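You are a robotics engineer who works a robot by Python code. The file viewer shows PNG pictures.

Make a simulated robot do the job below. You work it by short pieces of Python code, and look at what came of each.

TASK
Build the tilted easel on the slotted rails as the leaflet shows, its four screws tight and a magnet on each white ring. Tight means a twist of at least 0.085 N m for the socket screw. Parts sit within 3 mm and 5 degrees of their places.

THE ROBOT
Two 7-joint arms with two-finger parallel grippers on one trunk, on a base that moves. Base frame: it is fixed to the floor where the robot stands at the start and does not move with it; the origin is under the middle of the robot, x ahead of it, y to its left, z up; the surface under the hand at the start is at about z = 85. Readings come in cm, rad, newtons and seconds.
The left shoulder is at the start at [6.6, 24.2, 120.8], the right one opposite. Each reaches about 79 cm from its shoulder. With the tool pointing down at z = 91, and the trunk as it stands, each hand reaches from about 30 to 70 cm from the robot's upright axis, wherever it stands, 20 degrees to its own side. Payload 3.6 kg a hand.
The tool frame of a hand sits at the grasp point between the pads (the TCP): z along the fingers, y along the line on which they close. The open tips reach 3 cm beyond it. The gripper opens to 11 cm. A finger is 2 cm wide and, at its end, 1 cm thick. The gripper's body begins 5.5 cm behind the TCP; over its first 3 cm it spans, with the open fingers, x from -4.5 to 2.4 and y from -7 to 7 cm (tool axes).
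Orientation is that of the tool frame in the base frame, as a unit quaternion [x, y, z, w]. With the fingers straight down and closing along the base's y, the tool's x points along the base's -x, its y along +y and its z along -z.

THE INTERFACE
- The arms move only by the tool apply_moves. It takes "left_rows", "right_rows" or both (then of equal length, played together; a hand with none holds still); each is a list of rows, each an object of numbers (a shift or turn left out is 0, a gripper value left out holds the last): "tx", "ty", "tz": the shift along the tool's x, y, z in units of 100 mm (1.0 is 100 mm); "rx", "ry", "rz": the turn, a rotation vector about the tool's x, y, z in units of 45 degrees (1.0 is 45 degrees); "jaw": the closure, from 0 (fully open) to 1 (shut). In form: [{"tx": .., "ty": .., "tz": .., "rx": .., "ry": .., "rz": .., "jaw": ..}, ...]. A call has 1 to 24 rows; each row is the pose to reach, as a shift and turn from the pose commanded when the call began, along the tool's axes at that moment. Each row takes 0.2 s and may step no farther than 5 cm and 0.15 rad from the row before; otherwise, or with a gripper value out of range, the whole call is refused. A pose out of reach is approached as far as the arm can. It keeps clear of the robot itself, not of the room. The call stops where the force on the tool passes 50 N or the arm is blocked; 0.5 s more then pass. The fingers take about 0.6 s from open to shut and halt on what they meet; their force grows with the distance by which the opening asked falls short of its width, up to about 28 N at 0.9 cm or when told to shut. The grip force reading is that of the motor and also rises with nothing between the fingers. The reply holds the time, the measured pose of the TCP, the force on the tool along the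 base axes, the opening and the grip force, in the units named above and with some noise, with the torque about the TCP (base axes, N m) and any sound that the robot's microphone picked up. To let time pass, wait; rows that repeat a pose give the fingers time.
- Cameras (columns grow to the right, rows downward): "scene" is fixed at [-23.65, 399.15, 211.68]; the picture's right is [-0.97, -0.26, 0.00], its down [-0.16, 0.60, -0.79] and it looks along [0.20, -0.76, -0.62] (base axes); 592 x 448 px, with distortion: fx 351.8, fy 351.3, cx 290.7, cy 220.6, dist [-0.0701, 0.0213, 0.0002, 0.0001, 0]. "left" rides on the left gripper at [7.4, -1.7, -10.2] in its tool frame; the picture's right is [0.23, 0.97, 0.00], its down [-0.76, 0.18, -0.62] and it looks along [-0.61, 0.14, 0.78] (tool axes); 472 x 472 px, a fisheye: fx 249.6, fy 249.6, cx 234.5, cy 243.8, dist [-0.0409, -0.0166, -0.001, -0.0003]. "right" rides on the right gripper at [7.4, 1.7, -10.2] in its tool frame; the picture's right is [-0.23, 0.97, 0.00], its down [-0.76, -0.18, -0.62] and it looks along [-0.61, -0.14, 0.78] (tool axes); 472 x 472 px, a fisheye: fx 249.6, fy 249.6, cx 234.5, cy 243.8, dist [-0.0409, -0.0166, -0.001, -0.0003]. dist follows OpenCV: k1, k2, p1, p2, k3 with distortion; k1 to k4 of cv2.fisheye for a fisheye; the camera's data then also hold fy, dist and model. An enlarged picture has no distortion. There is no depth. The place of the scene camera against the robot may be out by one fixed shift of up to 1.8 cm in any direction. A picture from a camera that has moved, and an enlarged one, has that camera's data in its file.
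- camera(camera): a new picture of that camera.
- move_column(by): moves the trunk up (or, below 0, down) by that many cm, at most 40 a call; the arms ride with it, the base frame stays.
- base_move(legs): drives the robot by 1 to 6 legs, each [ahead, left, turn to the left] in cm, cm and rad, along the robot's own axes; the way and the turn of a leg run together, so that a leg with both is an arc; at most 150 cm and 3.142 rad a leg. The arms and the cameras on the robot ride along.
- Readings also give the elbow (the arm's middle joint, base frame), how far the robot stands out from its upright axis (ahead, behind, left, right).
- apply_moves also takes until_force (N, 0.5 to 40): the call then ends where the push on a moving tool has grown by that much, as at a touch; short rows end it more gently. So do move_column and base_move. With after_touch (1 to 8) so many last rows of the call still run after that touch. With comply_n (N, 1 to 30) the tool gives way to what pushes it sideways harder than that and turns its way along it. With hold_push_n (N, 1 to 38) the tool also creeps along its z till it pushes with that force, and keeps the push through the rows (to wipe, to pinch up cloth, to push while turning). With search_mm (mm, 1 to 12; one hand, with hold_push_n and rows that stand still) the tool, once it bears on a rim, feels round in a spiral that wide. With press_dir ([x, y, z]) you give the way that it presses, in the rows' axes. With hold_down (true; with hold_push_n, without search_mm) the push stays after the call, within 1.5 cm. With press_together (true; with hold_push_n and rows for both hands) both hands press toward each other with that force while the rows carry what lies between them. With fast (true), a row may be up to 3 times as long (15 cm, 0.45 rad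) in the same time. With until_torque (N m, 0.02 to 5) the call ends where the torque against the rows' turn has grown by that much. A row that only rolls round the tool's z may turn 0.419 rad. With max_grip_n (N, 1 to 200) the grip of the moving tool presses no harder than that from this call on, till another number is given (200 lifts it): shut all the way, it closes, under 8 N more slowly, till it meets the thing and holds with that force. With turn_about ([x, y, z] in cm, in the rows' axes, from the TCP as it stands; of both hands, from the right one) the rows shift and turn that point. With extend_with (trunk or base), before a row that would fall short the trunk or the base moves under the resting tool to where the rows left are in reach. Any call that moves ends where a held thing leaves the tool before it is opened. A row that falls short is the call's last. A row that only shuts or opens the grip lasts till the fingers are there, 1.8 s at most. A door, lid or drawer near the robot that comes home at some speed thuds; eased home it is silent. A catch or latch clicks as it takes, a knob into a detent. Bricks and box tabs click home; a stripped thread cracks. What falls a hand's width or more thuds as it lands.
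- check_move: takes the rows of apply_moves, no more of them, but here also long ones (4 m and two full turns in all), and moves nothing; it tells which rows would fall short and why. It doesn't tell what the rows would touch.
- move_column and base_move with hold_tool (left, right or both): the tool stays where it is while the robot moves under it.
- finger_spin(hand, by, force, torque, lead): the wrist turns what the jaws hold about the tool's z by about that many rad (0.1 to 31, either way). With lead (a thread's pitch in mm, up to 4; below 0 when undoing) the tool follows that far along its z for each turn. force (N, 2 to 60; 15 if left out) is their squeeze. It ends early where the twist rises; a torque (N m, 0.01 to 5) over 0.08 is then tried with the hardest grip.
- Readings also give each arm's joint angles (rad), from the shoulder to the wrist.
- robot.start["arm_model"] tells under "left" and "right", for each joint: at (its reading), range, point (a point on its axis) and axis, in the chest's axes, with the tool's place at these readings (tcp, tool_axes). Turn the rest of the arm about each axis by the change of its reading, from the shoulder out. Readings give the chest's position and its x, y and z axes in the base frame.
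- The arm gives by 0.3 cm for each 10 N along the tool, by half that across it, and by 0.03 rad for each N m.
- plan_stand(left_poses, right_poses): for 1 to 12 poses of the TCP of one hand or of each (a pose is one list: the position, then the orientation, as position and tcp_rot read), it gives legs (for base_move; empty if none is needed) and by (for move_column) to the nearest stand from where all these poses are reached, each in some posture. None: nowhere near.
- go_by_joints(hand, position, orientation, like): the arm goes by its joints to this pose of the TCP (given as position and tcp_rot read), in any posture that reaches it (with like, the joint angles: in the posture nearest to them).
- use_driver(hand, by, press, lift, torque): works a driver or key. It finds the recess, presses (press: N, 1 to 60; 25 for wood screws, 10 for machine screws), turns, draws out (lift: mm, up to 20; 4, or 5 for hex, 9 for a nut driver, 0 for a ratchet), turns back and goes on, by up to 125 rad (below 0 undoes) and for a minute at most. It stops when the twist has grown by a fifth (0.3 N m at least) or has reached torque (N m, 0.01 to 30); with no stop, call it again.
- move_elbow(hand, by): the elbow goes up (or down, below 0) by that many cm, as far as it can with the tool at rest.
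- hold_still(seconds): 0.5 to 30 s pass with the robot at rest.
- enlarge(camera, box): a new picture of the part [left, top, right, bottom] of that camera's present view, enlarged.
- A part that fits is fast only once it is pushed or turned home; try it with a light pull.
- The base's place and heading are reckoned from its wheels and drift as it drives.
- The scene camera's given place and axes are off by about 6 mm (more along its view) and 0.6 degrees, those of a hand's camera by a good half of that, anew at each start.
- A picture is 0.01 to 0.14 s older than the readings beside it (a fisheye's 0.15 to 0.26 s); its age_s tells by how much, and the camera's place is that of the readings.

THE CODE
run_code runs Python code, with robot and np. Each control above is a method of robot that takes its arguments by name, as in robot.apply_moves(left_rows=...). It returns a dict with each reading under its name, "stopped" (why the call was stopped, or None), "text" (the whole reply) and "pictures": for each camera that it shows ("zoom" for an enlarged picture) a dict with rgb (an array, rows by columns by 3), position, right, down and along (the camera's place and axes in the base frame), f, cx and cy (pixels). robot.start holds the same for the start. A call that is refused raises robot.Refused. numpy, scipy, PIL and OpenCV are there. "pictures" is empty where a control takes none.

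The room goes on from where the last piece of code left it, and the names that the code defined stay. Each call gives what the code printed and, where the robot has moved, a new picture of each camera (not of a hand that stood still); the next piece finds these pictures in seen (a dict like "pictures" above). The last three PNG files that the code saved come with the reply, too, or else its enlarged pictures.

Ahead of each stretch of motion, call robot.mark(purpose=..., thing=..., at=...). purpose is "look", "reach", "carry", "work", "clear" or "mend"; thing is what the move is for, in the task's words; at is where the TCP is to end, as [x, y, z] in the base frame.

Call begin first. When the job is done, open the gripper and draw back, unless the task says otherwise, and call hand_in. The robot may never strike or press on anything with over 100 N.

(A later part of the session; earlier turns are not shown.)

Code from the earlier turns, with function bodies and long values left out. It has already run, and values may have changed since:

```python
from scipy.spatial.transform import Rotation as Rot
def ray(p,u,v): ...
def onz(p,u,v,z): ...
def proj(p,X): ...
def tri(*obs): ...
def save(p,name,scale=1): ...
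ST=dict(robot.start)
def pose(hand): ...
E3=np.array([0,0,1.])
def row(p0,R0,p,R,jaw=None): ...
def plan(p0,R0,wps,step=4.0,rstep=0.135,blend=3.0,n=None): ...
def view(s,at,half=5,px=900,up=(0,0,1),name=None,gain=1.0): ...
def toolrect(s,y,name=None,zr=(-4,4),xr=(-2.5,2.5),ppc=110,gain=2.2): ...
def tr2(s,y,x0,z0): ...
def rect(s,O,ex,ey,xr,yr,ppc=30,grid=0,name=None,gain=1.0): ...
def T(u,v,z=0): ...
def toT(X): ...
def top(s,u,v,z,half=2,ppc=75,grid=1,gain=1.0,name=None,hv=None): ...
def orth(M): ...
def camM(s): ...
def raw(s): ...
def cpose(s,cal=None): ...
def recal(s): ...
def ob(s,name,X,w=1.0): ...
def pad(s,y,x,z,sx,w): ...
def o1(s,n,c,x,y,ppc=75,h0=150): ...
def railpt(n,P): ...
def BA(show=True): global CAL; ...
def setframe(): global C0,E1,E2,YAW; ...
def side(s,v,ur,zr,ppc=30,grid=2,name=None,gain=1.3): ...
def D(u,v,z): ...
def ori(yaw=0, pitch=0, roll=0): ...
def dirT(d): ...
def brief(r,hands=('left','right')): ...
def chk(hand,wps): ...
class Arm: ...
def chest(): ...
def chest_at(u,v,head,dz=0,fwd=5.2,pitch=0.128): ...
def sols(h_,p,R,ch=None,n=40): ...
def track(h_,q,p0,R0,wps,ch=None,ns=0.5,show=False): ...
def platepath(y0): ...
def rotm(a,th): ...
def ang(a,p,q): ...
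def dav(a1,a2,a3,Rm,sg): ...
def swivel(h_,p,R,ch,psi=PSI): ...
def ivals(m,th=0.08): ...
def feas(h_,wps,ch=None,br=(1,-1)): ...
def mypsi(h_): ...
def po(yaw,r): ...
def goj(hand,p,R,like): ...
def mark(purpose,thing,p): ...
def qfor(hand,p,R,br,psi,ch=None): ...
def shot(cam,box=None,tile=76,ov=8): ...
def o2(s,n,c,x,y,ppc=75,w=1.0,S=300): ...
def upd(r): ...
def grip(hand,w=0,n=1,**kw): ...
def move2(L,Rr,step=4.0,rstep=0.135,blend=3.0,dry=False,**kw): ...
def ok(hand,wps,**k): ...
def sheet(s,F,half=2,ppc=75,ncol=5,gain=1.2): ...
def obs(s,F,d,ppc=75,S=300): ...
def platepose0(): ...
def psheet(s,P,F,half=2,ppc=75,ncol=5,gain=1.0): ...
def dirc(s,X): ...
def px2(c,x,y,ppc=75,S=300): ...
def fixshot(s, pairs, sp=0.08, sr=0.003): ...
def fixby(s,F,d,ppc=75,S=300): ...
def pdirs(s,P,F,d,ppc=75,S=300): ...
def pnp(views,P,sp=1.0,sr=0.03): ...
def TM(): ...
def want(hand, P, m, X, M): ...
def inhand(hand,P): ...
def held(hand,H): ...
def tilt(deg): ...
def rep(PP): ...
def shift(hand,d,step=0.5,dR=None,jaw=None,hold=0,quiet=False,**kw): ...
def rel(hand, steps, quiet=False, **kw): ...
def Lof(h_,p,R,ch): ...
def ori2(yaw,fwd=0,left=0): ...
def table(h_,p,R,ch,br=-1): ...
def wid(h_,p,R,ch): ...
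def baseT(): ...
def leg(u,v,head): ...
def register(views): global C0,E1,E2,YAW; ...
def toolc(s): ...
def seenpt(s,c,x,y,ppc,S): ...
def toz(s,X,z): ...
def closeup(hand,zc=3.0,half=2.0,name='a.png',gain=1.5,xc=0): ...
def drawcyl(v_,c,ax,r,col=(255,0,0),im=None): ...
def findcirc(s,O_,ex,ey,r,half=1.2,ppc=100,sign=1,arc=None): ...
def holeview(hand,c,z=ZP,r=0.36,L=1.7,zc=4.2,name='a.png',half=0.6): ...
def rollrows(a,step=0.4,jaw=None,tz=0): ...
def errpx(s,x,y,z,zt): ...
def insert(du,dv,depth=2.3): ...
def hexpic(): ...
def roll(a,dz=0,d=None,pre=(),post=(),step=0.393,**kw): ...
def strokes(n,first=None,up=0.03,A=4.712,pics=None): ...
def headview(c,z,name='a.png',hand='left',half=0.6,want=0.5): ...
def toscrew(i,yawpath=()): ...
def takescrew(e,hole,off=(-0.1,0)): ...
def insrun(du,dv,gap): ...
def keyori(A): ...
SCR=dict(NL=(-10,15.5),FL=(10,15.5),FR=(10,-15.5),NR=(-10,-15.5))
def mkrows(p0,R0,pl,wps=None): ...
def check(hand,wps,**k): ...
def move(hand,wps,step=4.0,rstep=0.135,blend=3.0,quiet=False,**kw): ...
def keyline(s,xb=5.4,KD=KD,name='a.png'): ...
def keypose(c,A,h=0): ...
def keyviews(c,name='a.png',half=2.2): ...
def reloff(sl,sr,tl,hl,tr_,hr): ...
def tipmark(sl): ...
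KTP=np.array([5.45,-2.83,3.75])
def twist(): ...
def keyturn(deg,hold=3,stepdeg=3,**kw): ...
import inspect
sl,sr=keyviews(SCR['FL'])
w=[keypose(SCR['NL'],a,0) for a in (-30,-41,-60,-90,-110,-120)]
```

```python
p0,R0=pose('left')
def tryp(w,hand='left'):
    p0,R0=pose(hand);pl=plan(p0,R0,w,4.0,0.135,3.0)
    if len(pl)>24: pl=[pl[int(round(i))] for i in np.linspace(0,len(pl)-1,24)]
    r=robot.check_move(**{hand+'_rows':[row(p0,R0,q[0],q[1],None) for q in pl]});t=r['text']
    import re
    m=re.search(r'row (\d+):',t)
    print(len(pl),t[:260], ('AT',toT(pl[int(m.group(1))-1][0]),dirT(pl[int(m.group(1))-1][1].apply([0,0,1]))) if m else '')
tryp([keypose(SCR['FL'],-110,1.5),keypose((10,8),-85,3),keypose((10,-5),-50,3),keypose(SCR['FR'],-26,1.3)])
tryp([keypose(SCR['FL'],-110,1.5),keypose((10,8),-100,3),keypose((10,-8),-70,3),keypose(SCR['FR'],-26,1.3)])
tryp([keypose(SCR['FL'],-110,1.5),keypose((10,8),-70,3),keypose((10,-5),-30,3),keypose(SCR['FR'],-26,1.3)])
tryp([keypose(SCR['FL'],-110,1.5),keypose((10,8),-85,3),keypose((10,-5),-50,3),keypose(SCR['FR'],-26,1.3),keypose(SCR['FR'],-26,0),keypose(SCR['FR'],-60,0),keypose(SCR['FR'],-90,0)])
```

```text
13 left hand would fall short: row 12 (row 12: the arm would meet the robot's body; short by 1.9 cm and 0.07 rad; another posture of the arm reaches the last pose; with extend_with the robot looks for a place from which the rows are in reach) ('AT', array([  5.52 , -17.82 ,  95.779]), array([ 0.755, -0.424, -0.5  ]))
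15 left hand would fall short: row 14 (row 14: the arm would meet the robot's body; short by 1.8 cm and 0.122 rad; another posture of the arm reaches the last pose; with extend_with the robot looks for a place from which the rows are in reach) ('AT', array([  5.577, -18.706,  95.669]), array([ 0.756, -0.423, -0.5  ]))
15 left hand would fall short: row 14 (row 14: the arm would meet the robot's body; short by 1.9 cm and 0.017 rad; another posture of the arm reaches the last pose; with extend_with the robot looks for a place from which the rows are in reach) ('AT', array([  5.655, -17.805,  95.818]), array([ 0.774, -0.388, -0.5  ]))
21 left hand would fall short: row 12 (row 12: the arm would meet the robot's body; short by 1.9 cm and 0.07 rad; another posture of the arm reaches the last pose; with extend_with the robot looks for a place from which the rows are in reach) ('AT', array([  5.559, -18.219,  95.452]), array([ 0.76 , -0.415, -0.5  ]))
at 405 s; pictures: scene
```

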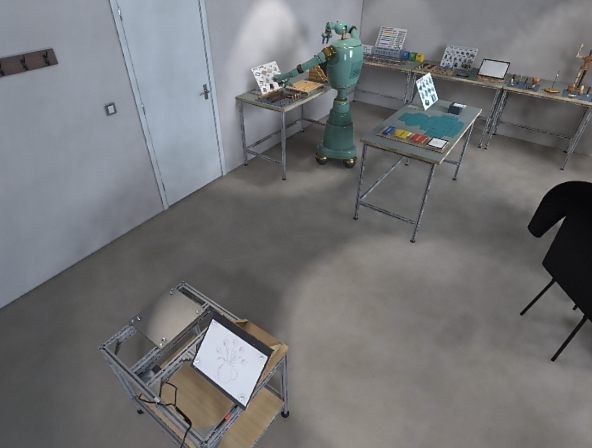

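```python
ch=chest();print('chest',toT(ch[0]), 'psi now',mypsi('left'))
for nm,As in (('FR',(-26,-60,-95)),('NR',(-60,-90,-125)),('NL',(-41,-75,-110))):
    for A in As:
        p,R=keypose(SCR[nm],A,0);ps=np.array([10,25,40,55,70,85]);r,L=swivel('left',p,R,ch,np.radians(ps))
        e=r['elb'];ec=(e-ch[0])@ch[1]
        print(nm,A,'L%.0f'%L,[(int(a),tuple(x.round(0).astype(int).tolist()),round(float(m),2),round(float(q[5]),1)) for a,x,m,q in zip(ps,ec,r[-1][1],r[-1][0])])
```

```text
chest [-41.694  -9.262 131.24 ] psi now 45.0
FR -26 L47 [(10, (13, 21, -29), 0.35, -1.0), (25, (16, 24, -28), 0.47, -1.0), (40, (20, 27, -26), 0.57, -1.1), (55, (23, 28, -23), 0.62, -1.2), (70, (26, 29, -19), 0.64, -1.2), (85, (29, 28, -15), 0.62, -1.3)]
FR -60 L45 [(10, (12, 25, -30), 0.45, -1.0), (25, (14, 29, -28), 0.61, -0.8), (40, (17, 33, -26), 0.74, -0.7), (55, (20, 35, -23), 0.85, -0.6), (70, (23, 37, -19), 0.88, -0.5), (85, (26, 37, -15), 0.88, -0.4)]
FR -95 L52 [(10, (19, 25, -27), 0.45, -1.7), (25, (20, 29, -25), 0.56, -1.5), (40, (21, 32, -24), 0.52, -1.3), (55, (23, 35, -21), 0.44, -1.1), (70, (25, 37, -18), 0.31, -0.9), (85, (27, 37, -14), 0.13, -0.7)]
NR -60 L34 [(10, (0, 32, -30), 0.39, -0.8), (25, (5, 35, -29), 0.39, -0.8), (40, (11, 38, -27), 0.39, -0.9), (55, (17, 38, -24), 0.39, -1.0), (70, (22, 37, -20), 0.39, -1.1), (85, (26, 35, -16), 0.39, -1.2)]
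NR -90 L36 [(10, (0, 29, -31), 0.46, -1.4), (25, (4, 34, -30), 0.46, -1.1), (40, (8, 39, -27), 0.46, -0.9), (55, (12, 41, -24), 0.46, -0.7), (70, (17, 43, -20), 0.46, -0.4), (85, (22, 43, -16), 0.46, -0.3)]
NR -125 L44 [(10, (10, 26, -30), 0.5, -2.2), (25, (12, 31, -29), 0.67, -1.9), (40, (14, 35, -27), 0.57, -1.7), (55, (17, 38, -23), 0.45, -1.4), (70, (20, 40, -19), 0.32, -1.2), (85, (24, 41, -15), 0.14, -0.9)]
NL -41 L30 [(10, (-11, 16, -27), 0.07, -1.6), (25, (-15, 21, -26), 0.22, -1.3), (40, (-17, 27, -25), 0.22, -1.0), (55, (-18, 34, -22), 0.22, -0.8), (70, (-17, 40, -20), 0.22, -0.5), (85, (-14, 45, -17), 0.22, -0.2)]
NL -75 L36 [(10, (-4, 24, -31), 0.27, -2.6), (25, (-8, 28, -30), 0.47, -2.2), (40, (-10, 34, -27), 0.47, -1.8), (55, (-12, 39, -24), 0.4, -1.5), (70, (-11, 44, -20), 0.27, -1.2), (85, (-10, 48, -16), 0.1, -1.0)]
NL -110 L44 [(10, (4, 31, -30), -1.0, -3.1), (25, (1, 36, -29), -1.0, -3.1), (40, (0, 40, -27), 0.23, -2.6), (55, (-1, 45, -24), 0.35, -2.2), (70, (-1, 48, -20), 0.23, -1.9), (85, (1, 51, -15), 0.03, -1.6)]
at 405 s; pictures: none, as the robot has not moved
```

```python
mark('carry','hex key',keypose(SCR['FR'],-26,1.3)[0])
p0,R0=pose('left');c=p0+R0.apply(KTP);st=[]
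for a,dz in((2,0.0),(4,0.25),(5,0.7),(6,1.3)):
    rv=E3*np.radians(a);st.append((c+Rot.from_rotvec(rv).apply(p0-c)-p0+E3*dz,rv))
r=rel('left',st,quiet=True);print(r['stopped'],ST['left_wrist_force'],ST['left_grip_width'])
w=[keypose((10,8),-90,2.6),keypose((10,-4),-62,2.6)]
move('left',w);print(mypsi('left'))
tryp([keypose(SCR['FR'],-26,1.3),keypose(SCR['FR'],-26,0),keypose(SCR['FR'],-60,0),keypose(SCR['FR'],-90,0)])
```

```text
None [-0.5, -0.9, 0.2] 0.41
left T [ 4.3   -4.695 96.82 ] z [ 0.407 -0.764 -0.5  ] y [ 0.235 -0.441  0.866] F [-0.4  0.3 -0.6] M [-0.02  0.02 -0.01] w 0.41 g 28.1
   elbow [-30.6  20.  101.2] q [0.133, 0.22, -0.182, 1.829, 1.274, -1.234, -2.019]
t 407.9 stopped: None chest [21.73, 7.15, 131.42] base [20.04, 8.15, -0.515]
  | left joints allow a turn about the tool's z of: [4.189, -2.443]
14.999999999999998
14 every row is in reach
at 408 s; pictures: scene, left
```

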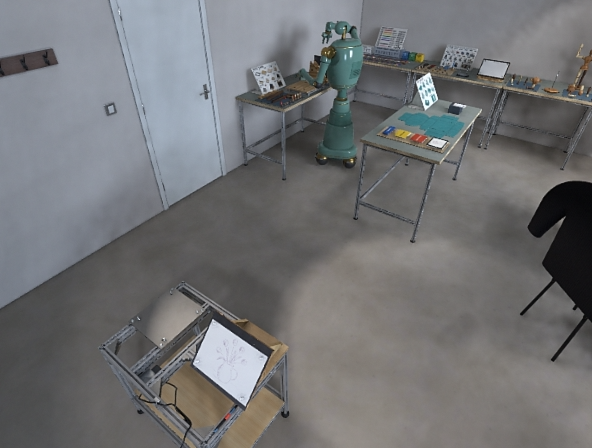

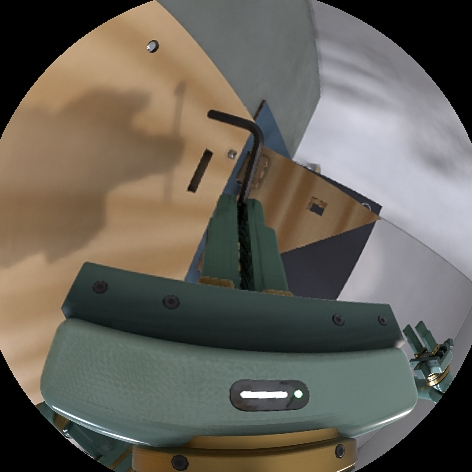

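```python
w=[keypose(SCR['FR'],-26,1.3),keypose(SCR['FR'],-26,0),keypose(SCR['FR'],-60,0),keypose(SCR['FR'],-90,0),keypose(SCR['FR'],-88,1.5),keypose((0,-15.5),-75,2.5),keypose(SCR['NR'],-60,1.3),keypose(SCR['NR'],-60,0),keypose(SCR['NR'],-120,0)]
tryp(w)
X=T(SCR['FR'][0],SCR['FR'][1],89.85)
b=dict(robot.camera(camera='right')['pictures']['right']);b['cam']='right';raw(b);recal(b);q=proj(b,X);print(q)
s=shot('right',[q[0]-38,q[1]-38,q[0]+38,q[1]+38],tile=76)
top(s,10,-15.5,89.85,1.5,260,grid=0,gain=1.2,name='a.png')
save(b['rgb'],'b.png')
```

```text
24 every row is in reach 
[149.952 224.065]
at 408 s; pictures: scene, a.png, b.png
```

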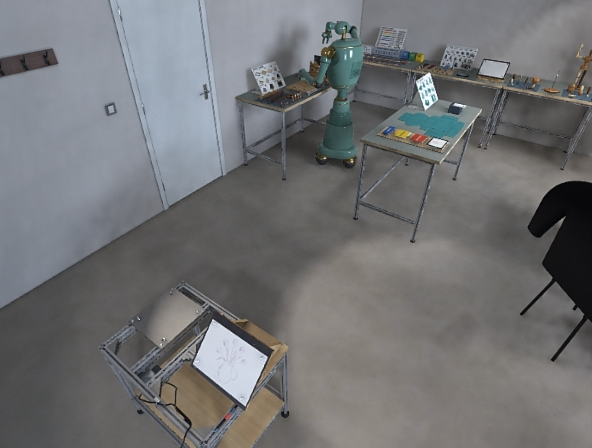

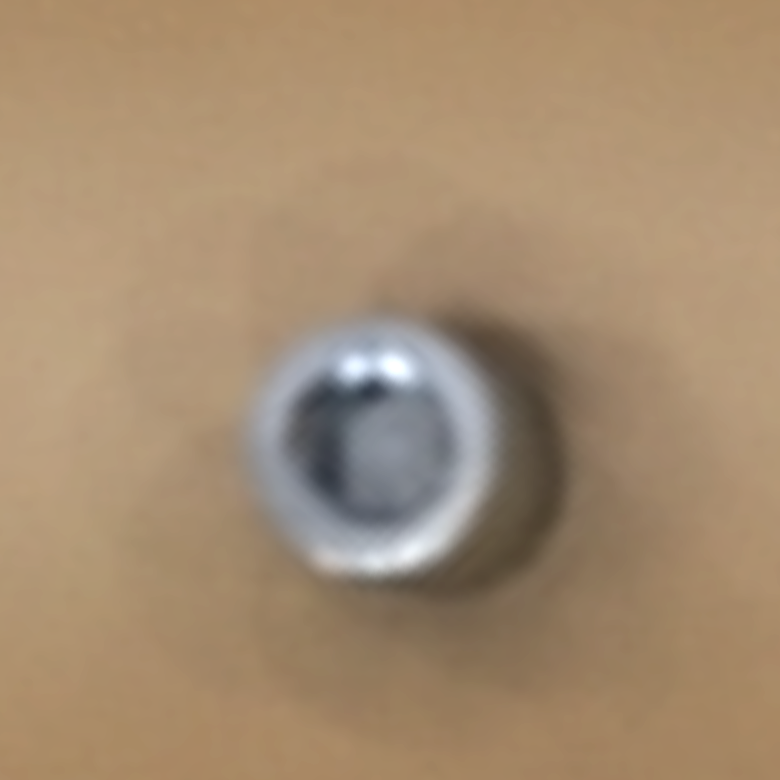

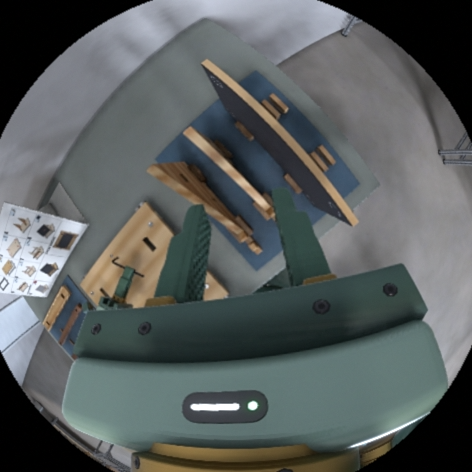

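```python
move('left',[keypose((10,-12),-38,2.2),keypose(SCR['FR'],-26,1.2)])
sl,sr=keyviews(SCR['FR']);print(tipmark(sl))
```

```text
left T [  5.418 -19.531  95.35 ] z [ 0.778 -0.379 -0.501] y [ 0.449 -0.223  0.865] F [ 1.1  0.1 -0.4] M [-0.02  0.02 -0.01] w 0.41 g 28.1
   elbow [-29.    8.8 101.1] q [0.251, -0.084, -0.675, 1.593, -0.138, -0.976, -0.799]
t 410.6 stopped: None chest [21.72, 7.16, 131.39] base [20.04, 8.15, -0.515]
  | left joints allow a turn about the tool's z of: [4.189, 0.0]
[491.067 335.587]
at 411 s; pictures: scene, left, a.png
```

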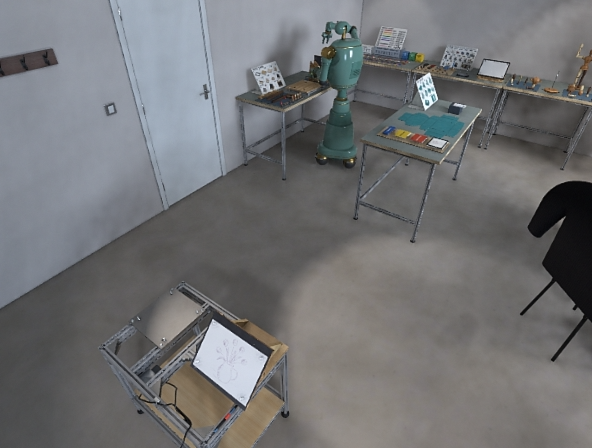

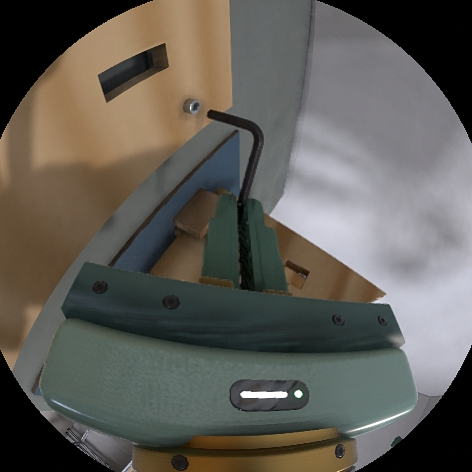

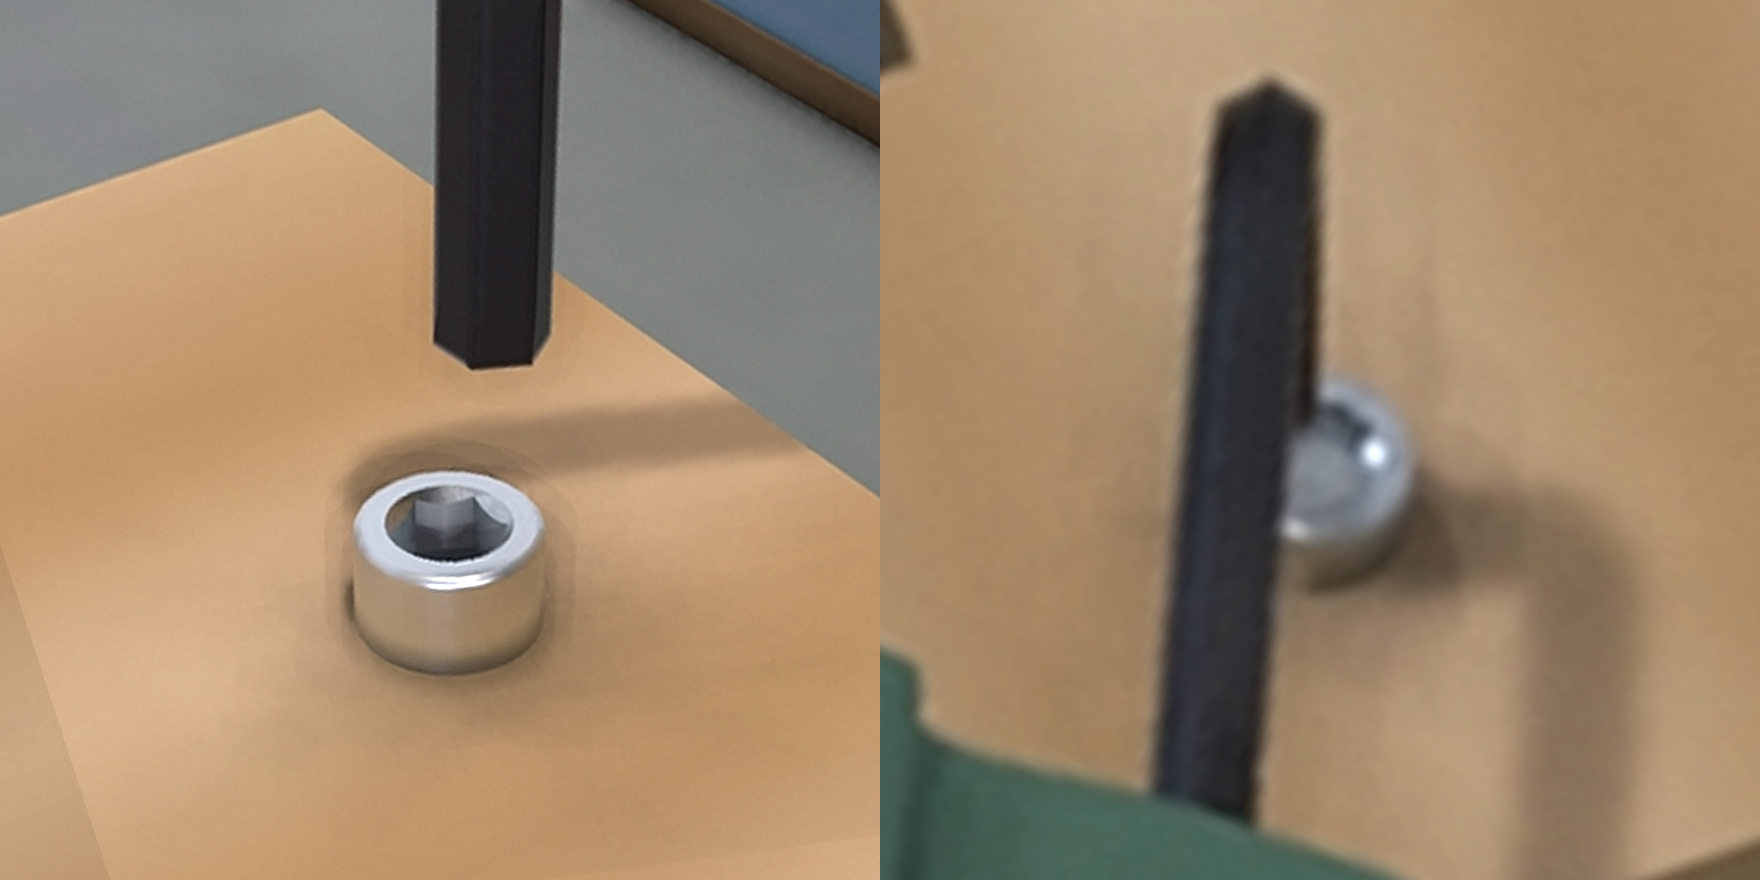

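```python
d=reloff(sl,sr,(492,337),(449,524),(1268,385),(1320,463))
p,R=sl['tcp'];tip=p+R.apply(KTP);print('tip',toT(tip))
for z in(89.7,89.8,89.9,90.0):
    a=onz(sl['v'],449,524,z);print(z,toT(a),dirT(a-tip),proj(sr['v'],a)+[880,0])
print(proj(sr['v'],tip)+[880,0])
```

```text
tip [  9.489 -15.538  91.086] [0.046 0.046] socket [  9.777 -15.463  89.85 ] [0.074 0.074] offset [ 0.289  0.074 -1.236] tip in tool [ 5.48  -2.813  3.785]
tip [  9.441 -15.547  91.089]
89.7 [  9.855 -15.599  89.7  ] [ 0.415 -0.052 -1.389] [1336.854  506.713]
89.8 [  9.745 -15.52   89.8  ] [ 0.304  0.027 -1.289] [1310.751  491.764]
89.9 [  9.634 -15.441  89.9  ] [ 0.194  0.106 -1.189] [1284.584  476.778]
90.0 [  9.524 -15.362  90.   ] [ 0.084  0.185 -1.089] [1258.353  461.756]
[1255.055  397.701]
at 411 s; pictures: none, as the robot has not moved
```

```python
mark('work','far-right socket screw',pose('left')[0]+D(0.28,0.07,-1.55))
r=rel('left',[(D(0.28,0.07,z),) for z in(-0.4,-0.8,-1.05,-1.25,-1.4,-1.55)],until_force=4)
sl,sr=keyviews(SCR['FR']);print(tipmark(sl),toT(sl['tcp'][0]+sl['tcp'][1].apply(KTP)))
```

```text
left T [  5.74 -19.59  93.87] z [ 0.778 -0.381 -0.499] y [ 0.447 -0.223  0.866] F [ 0.4 -0.8  2. ] M [ 0.04 -0.07 -0.05] w 0.41 g 28.0
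   elbow [-28.7   8.8 101.3] q [0.258, -0.073, -0.679, 1.539, -0.166, -0.915, -0.785]
t 412.3 stopped: None chest [21.72, 7.13, 131.39] base [20.04, 8.15, -0.515]
  | left joints allow a turn about the tool's z of: [4.189, 0.0]
[442.215 595.952] [  9.777 -15.5    89.385]
at 412 s; pictures: scene, left, a.png
```

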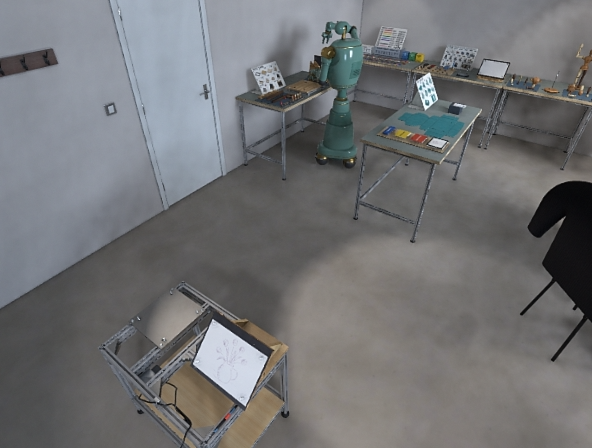

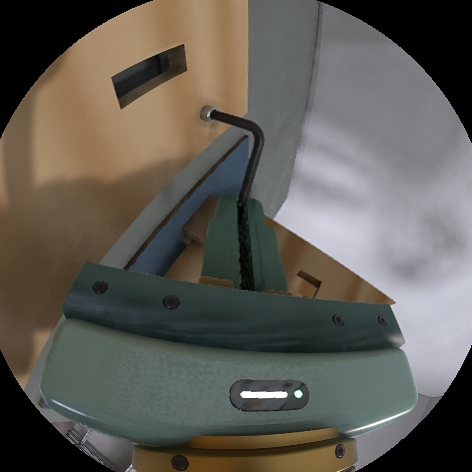

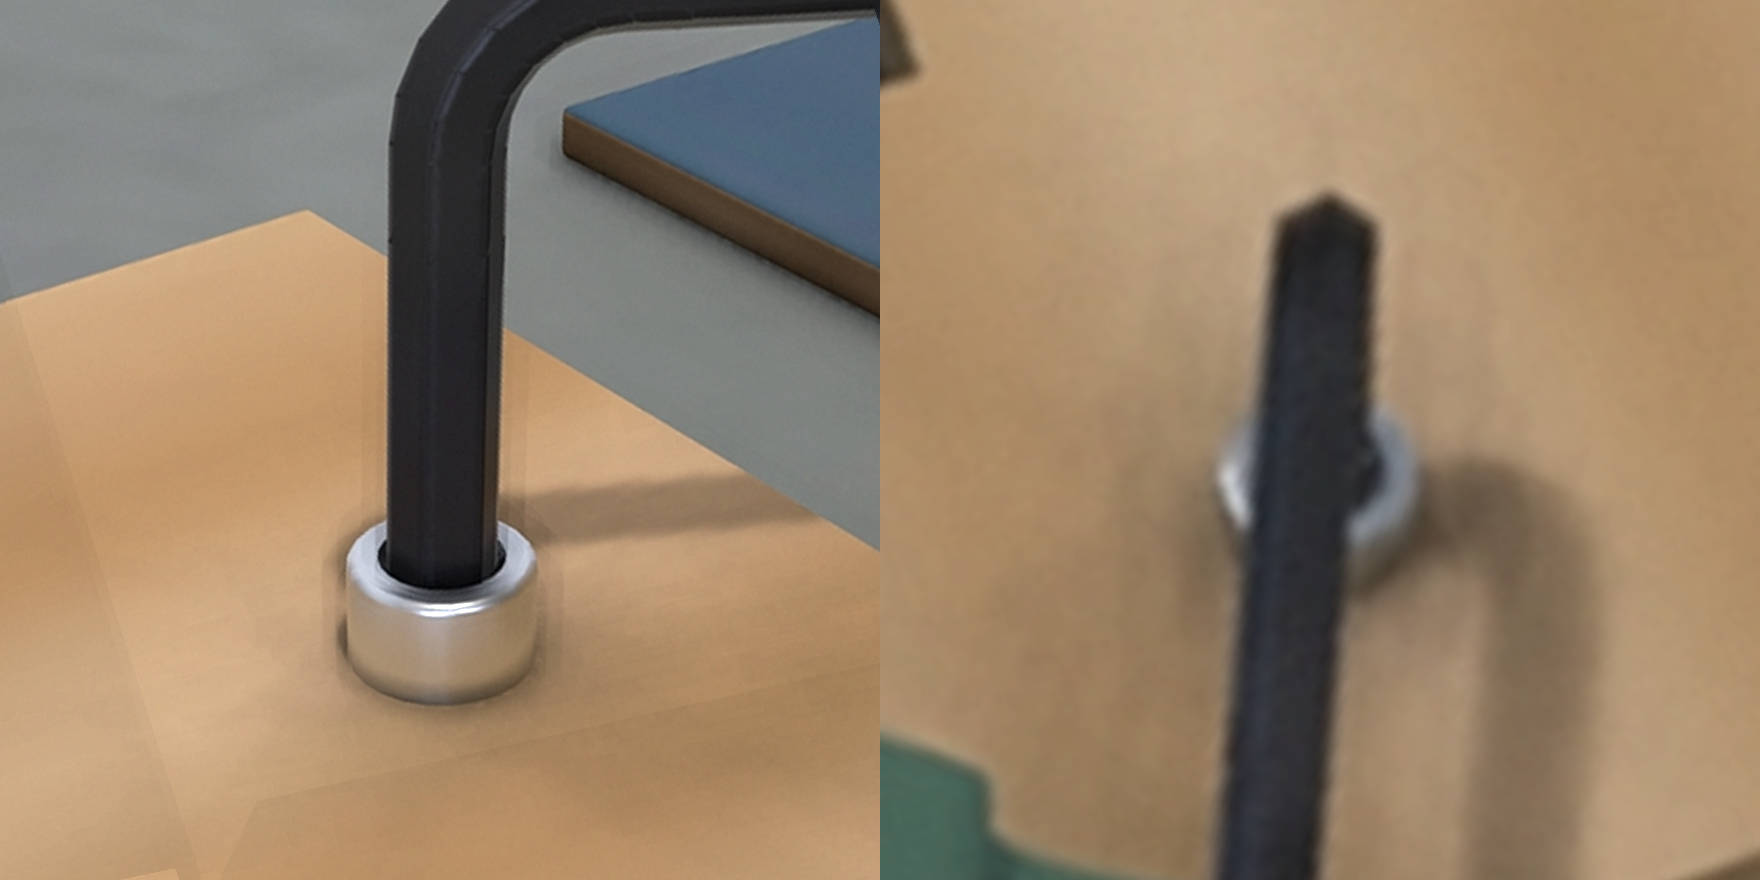

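```python
def keyturn(deg,hold=3,stepdeg=3,dz=0,**kw):
    p0,R0=pose('left');c=p0+R0.apply(KTP);n=int(np.ceil(abs(deg)/stepdeg));st=[]
    for k,a in enumerate(np.arange(1,n+1)/n):
        rv=-E3*np.radians(deg*a);st.append((c+Rot.from_rotvec(rv).apply(p0-c)-p0+E3*dz*min(1,(k+1)/2),rv))
    mark('work','socket screw',p0+st[-1][0])
    ST.pop('left_mean force',None);r=rel('left',st+[st[-1]]*hold,quiet=True,**kw);z=dirT(pose('left')[1].apply([0,0,1]))
    print('A %.1f'%np.degrees(np.arctan2(z[1],z[0])),'twist %.3f Mz %.2f'%twist()[:2],twist()[2].round(1),'w',ST['left_grip_width'],'q',ST['left_joint angles'][4:],r['stopped'],[l for l in r['text'].split('\n') if 'sound' in l or 'hear' in l]);return twist()[0]
keyturn(45,hold=4,stepdeg=3.5,dz=-0.04,until_torque=0.35)
sl,sr=keyviews(SCR['FR']);print(tipmark(sl))
```

```text
A -71.2 twist 0.108 Mz -0.07 [ 4.  -3.1 -1.4] w 0.41 q [1.155, -0.314, -1.665] None []
[445.675 598.854]
at 416 s; pictures: scene, left, a.png
```

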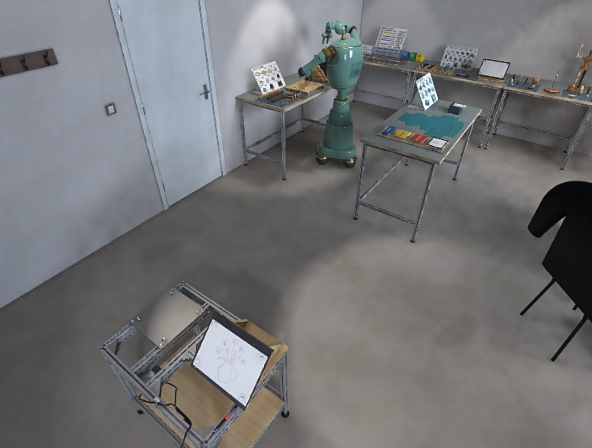

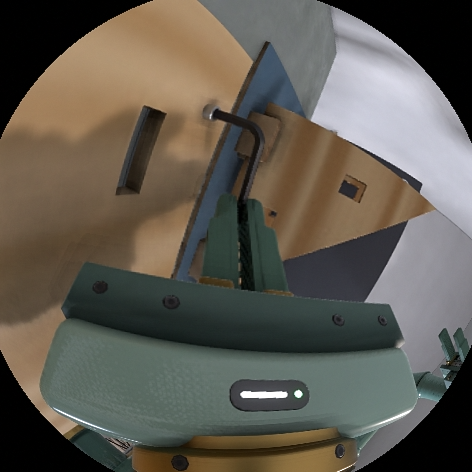

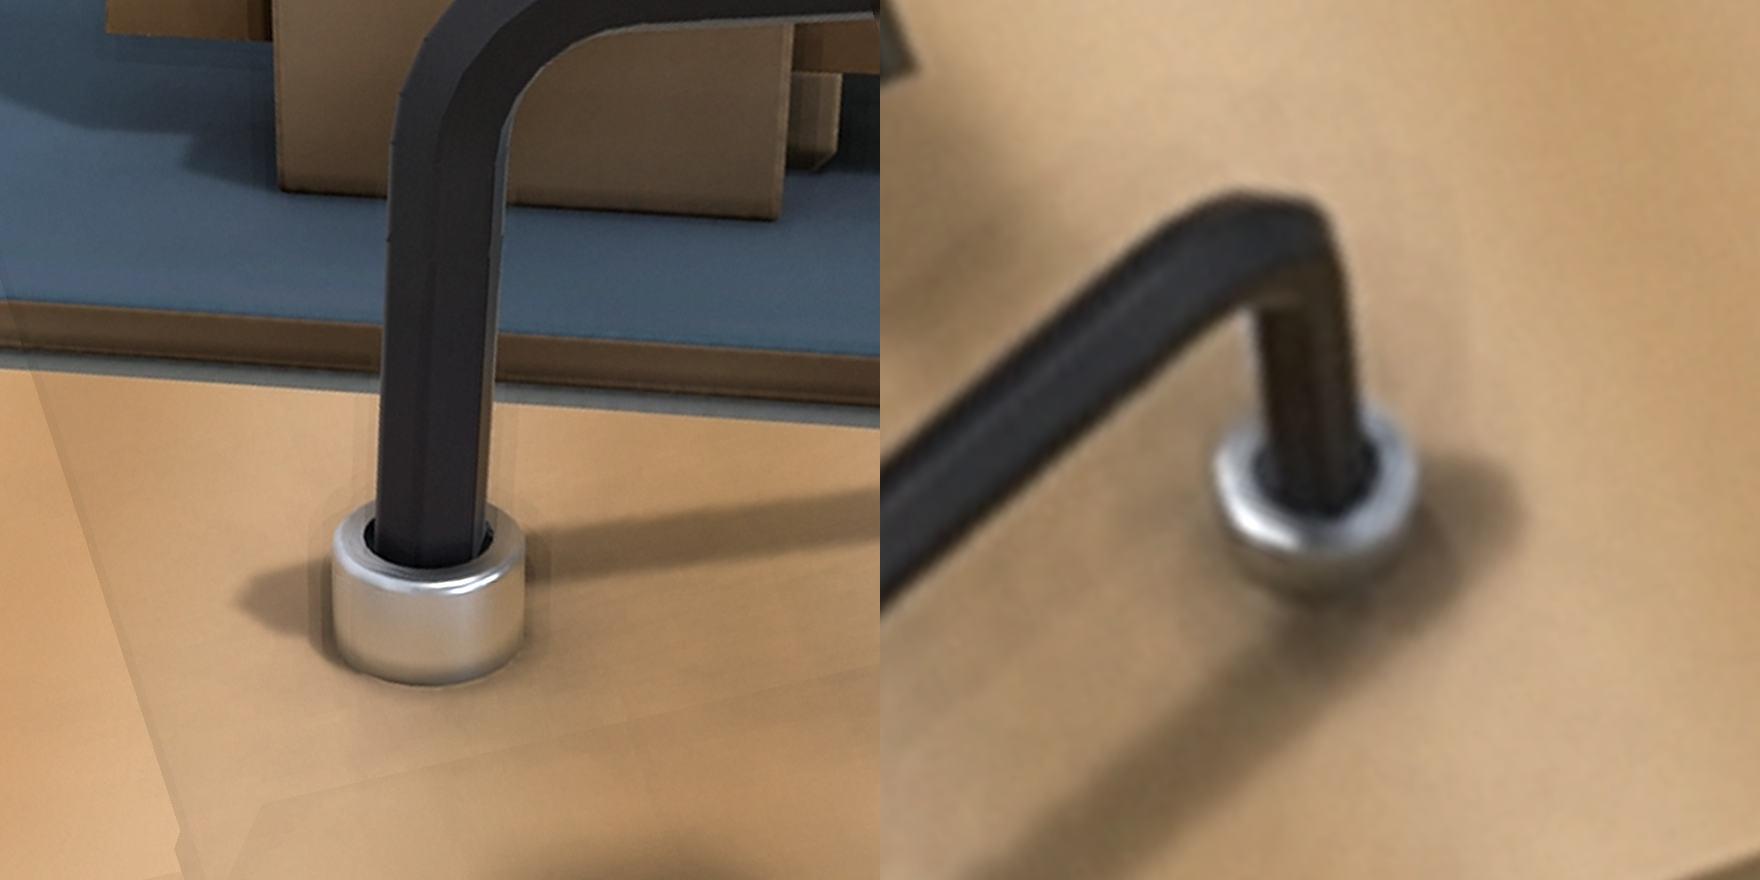

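```python
def keyturn(deg,hold=3,stepdeg=3,dz=0,ease=0.012,**kw):
    p0,R0=pose('left');c=p0+R0.apply(KTP);n=int(np.ceil(abs(deg)/stepdeg));st=[]
    F=np.array(ST.get('left_mean force',[0,0,0]),float);F[2]=0
    for k,a in enumerate(np.arange(1,n+1)/n):
        rv=-E3*np.radians(deg*a);st.append((c+Rot.from_rotvec(rv).apply(p0-c)-p0+(E3*dz+F*ease)*min(1,(k+1)/2),rv))
    mark('work','socket screw',p0+st[-1][0])
    ST.pop('left_mean force',None);r=rel('left',st+[st[-1]]*hold,quiet=True,**kw);z=dirT(pose('left')[1].apply([0,0,1]))
    print('A %.1f'%np.degrees(np.arctan2(z[1],z[0])),'twist %.3f Mz %.2f'%twist()[:2],twist()[2].round(1),'w',ST['left_grip_width'],'q',ST['left_joint angles'][4:],r['stopped'],[l for l in r['text'].split('\n') if 'sound' in l or 'hear' in l]);return twist()[0]
keyturn(14,hold=5,stepdeg=3,ease=0.006)
sl,sr=keyviews(SCR['FR']);print(tipmark(sl))
```

```text
A -84.9 twist 0.130 Mz -0.03 [ 2.1 -3.4 -2.2] w 0.41 q [2.084, -0.527, -2.564] None []
[460.796 581.991]
at 418 s; pictures: scene, left, a.png
```

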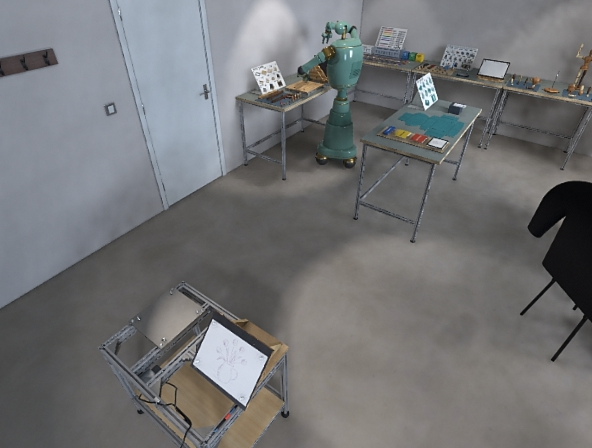

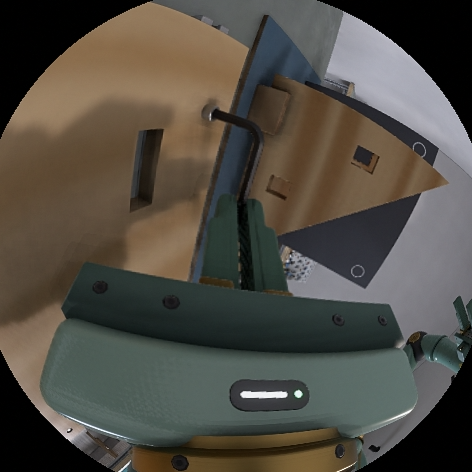

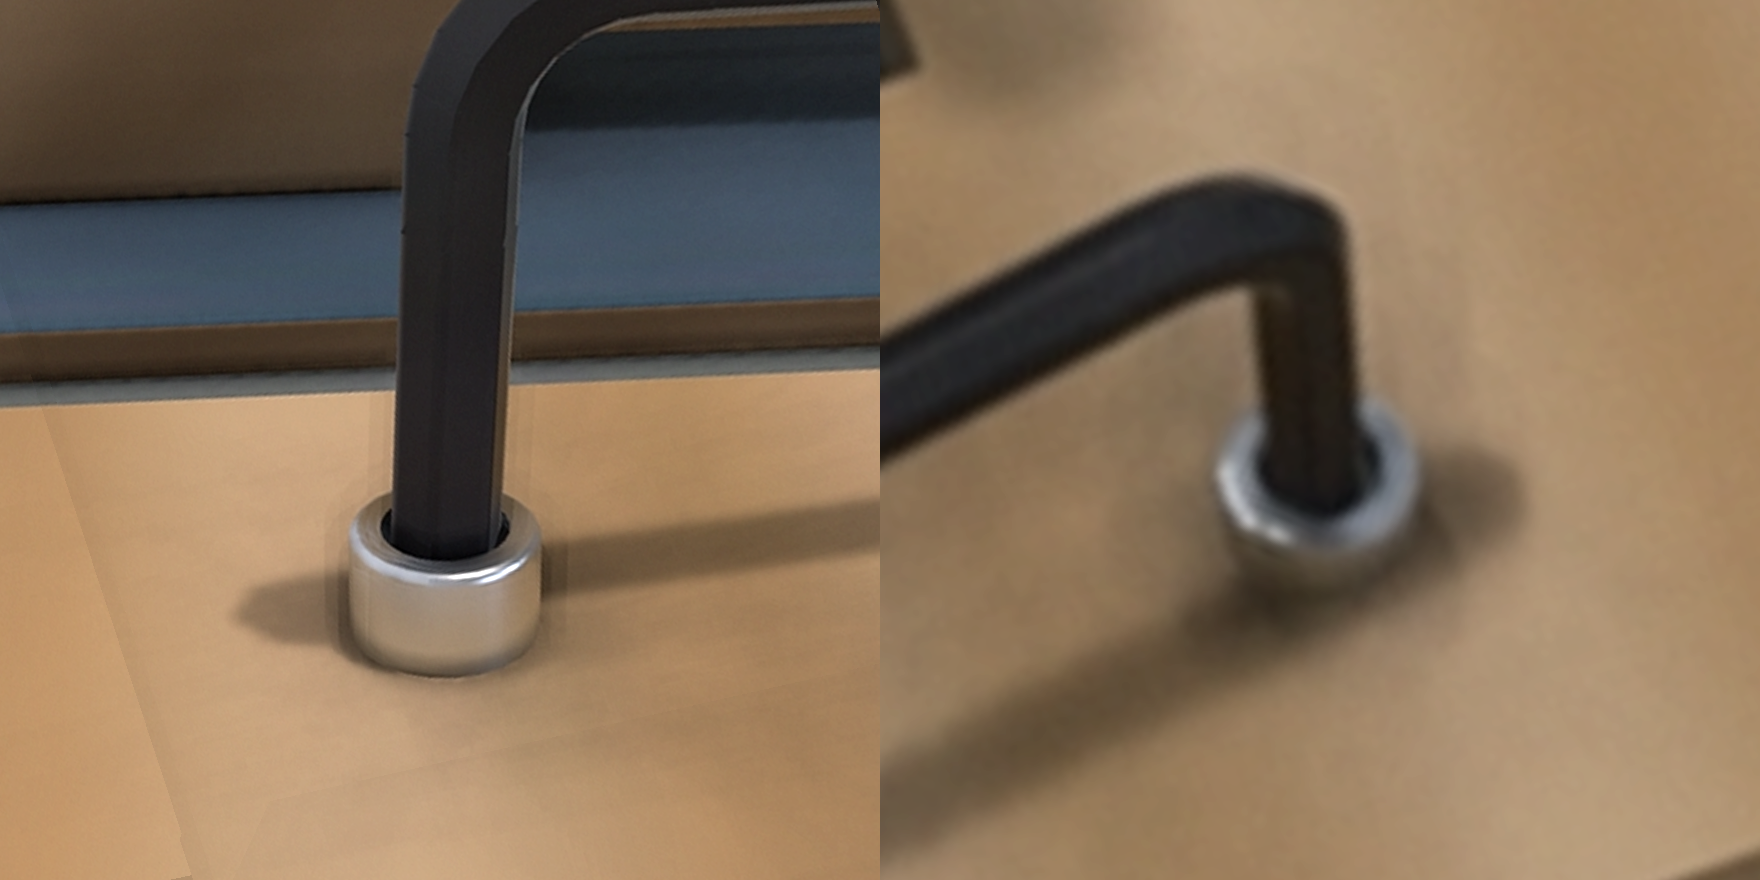

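```python
def keyout():
    p0,R0=pose('left');c=p0+R0.apply(KTP);st=[]
    for a,dz in((2,0.0),(4,0.25),(5,0.7),(6,1.3)):
        rv=E3*np.radians(a);st.append((c+Rot.from_rotvec(rv).apply(p0-c)-p0+E3*dz,rv))
    r=rel('left',st,quiet=True);print(r['stopped'],ST['left_wrist_force'],ST['left_grip_width'])
w=[keypose(SCR['FR'],-80,1.3),keypose((0,-15.5),-70,2.2),keypose(SCR['NR'],-60,1.2),keypose(SCR['NR'],-60,0),keypose(SCR['NR'],-120,0)]
tryp(w);print(mypsi('left'))
mark('carry','hex key',w[2][0])
keyout()
move('left',[keypose((0,-15.5),-70,2.2),keypose((-9.85,-15.5),-60,1.2)])
sl,sr=keyviews(SCR['NR']);print(tipmark(sl))
```

```text
14 every row is in reach 
75.0
None [0.0, -0.1, -0.2] 0.41
left T [-15.688 -16.575  95.42 ] z [ 0.438 -0.748 -0.499] y [ 0.251 -0.431  0.867] F [-0.1  0.3  0.4] M [-0.01 -0.05  0.01] w 0.41 g 28.4
   elbow [-32.7  25.  102. ] q [0.079, 0.445, -1.052, 2.161, 0.157, -0.885, -0.984]
t 420.9 stopped: None chest [21.83, 7.17, 131.3] base [20.04, 8.15, -0.515]
  | left joints allow a turn about the tool's z of: [4.014, -1.745]
[356.734 300.534]
at 421 s; pictures: scene, left, a.png
```

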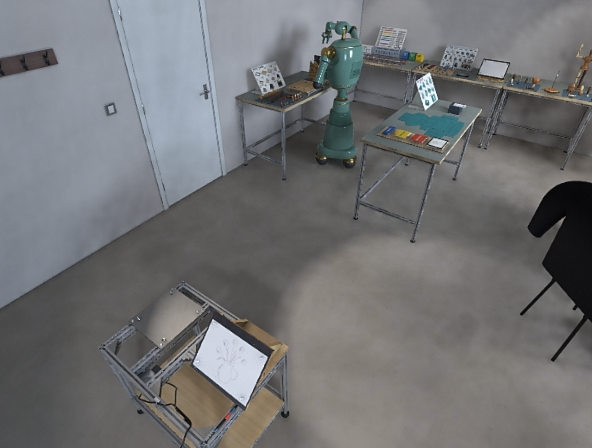

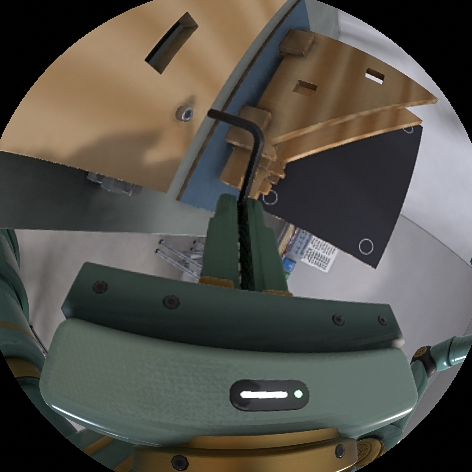

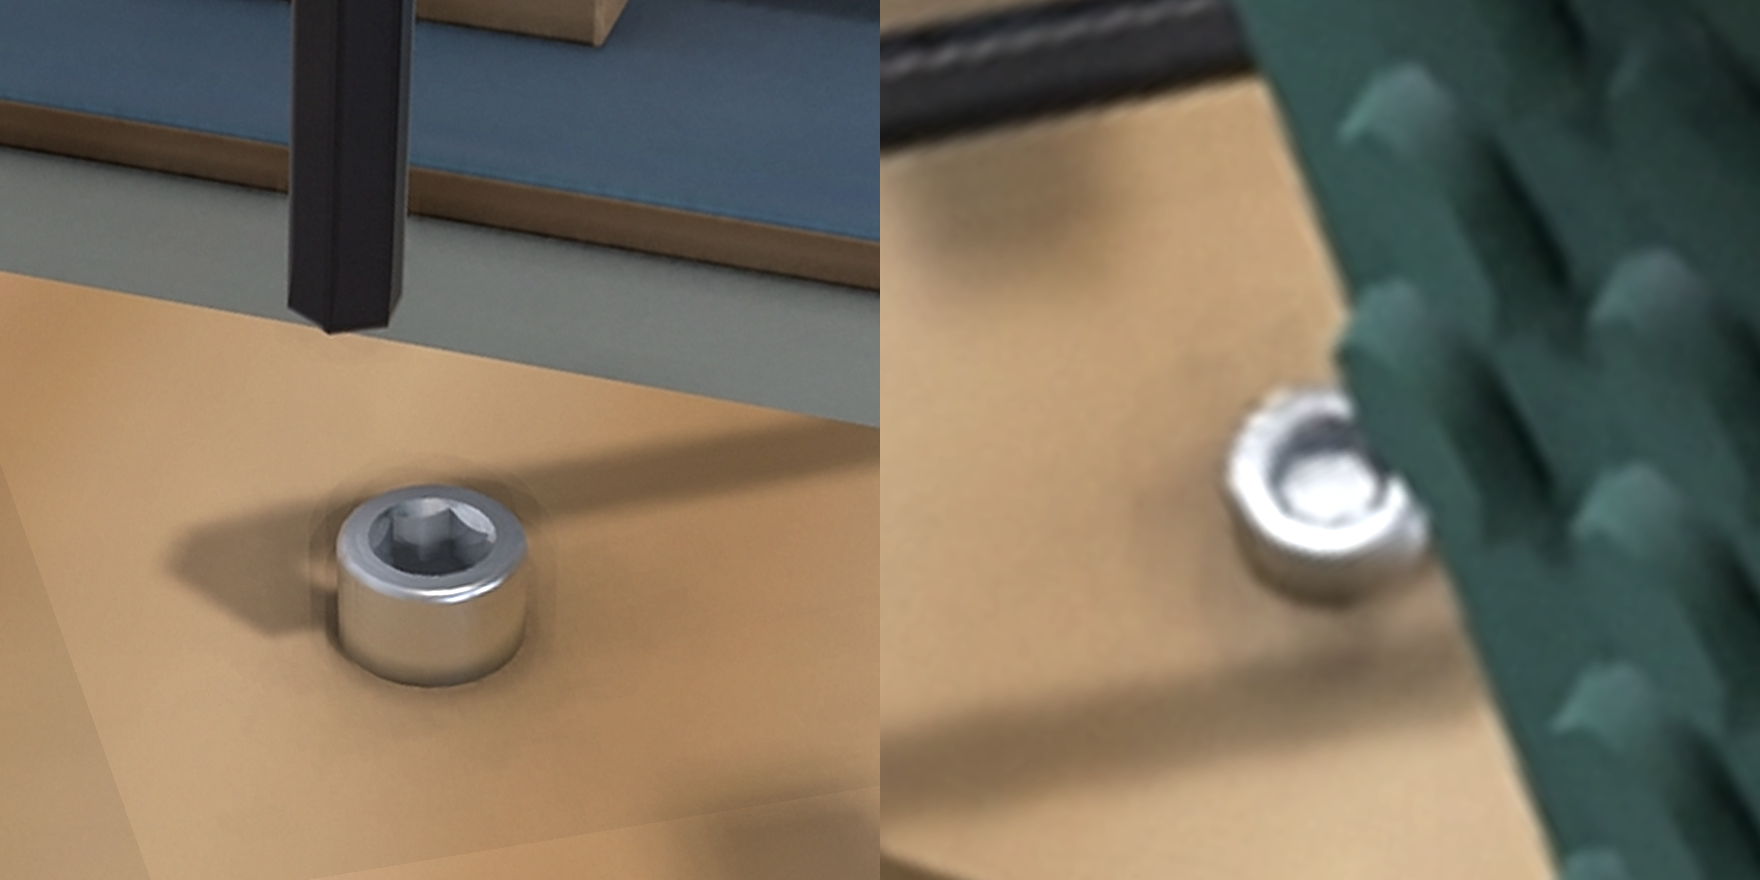

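```python
p,R=sl['tcp'];tip=p+R.apply(KTP)
d=ray(sl['v'],346,300);d=d[1] if isinstance(d,tuple) else d
cp=sl['v']['position'];tip2=cp+d*((tip-cp)@d)/(d@d);print('tip in tool',R.inv().apply(tip2-p),toT(tip2))
a,e=tri((sl['v'],432,537),(sr['v'],1327-880,468));print('socket tri',toT(a),e,dirT(a-tip2))
for z in(89.6,89.7,89.8,89.9,90.0):
    a=onz(sl['v'],432,537,z);print(z,toT(a),dirT(a-tip2),proj(sr['v'],a)+[880,0])
X=T(-10.2,-15.5,90.3);b=dict(robot.camera(camera='right')['pictures']['right']);b['cam']='right';raw(b);recal(b);q=proj(b,X)
s=shot('right',[q[0]-50,q[1]-50,q[0]+50,q[1]+50],tile=50);vr=view(s,X,7,1000,gain=1.3);save(vr['rgb'],'a.png')
print(proj(vr,tip2),proj(vr,tip2+E3*3),proj(vr,p),proj(vr,a))
```

```text
tip in tool [ 5.501 -2.822  3.758] [ -9.736 -15.454  91.064]
socket tri [-10.201 -15.383  89.774] [0.004 0.004] [-0.465  0.071 -1.291]
89.6 [-10.127 -15.6    89.6  ] [-0.391 -0.147 -1.464] [1325.644  524.18 ]
89.7 [-10.168 -15.474  89.7  ] [-0.432 -0.021 -1.364] [1327.274  491.904]
89.8 [-10.209 -15.349  89.8  ] [-0.473  0.105 -1.264] [1328.906  459.597]
89.9 [-10.249 -15.223  89.9  ] [-0.513  0.231 -1.164] [1330.539  427.261]
90.0 [-10.29  -15.097  90.   ] [-0.554  0.356 -1.064] [1332.173  394.893]
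[531.954 482.296] [533.484 377.312] [ 94.474 262.464] [504.026 483.569]
at 421 s; pictures: a.png
```

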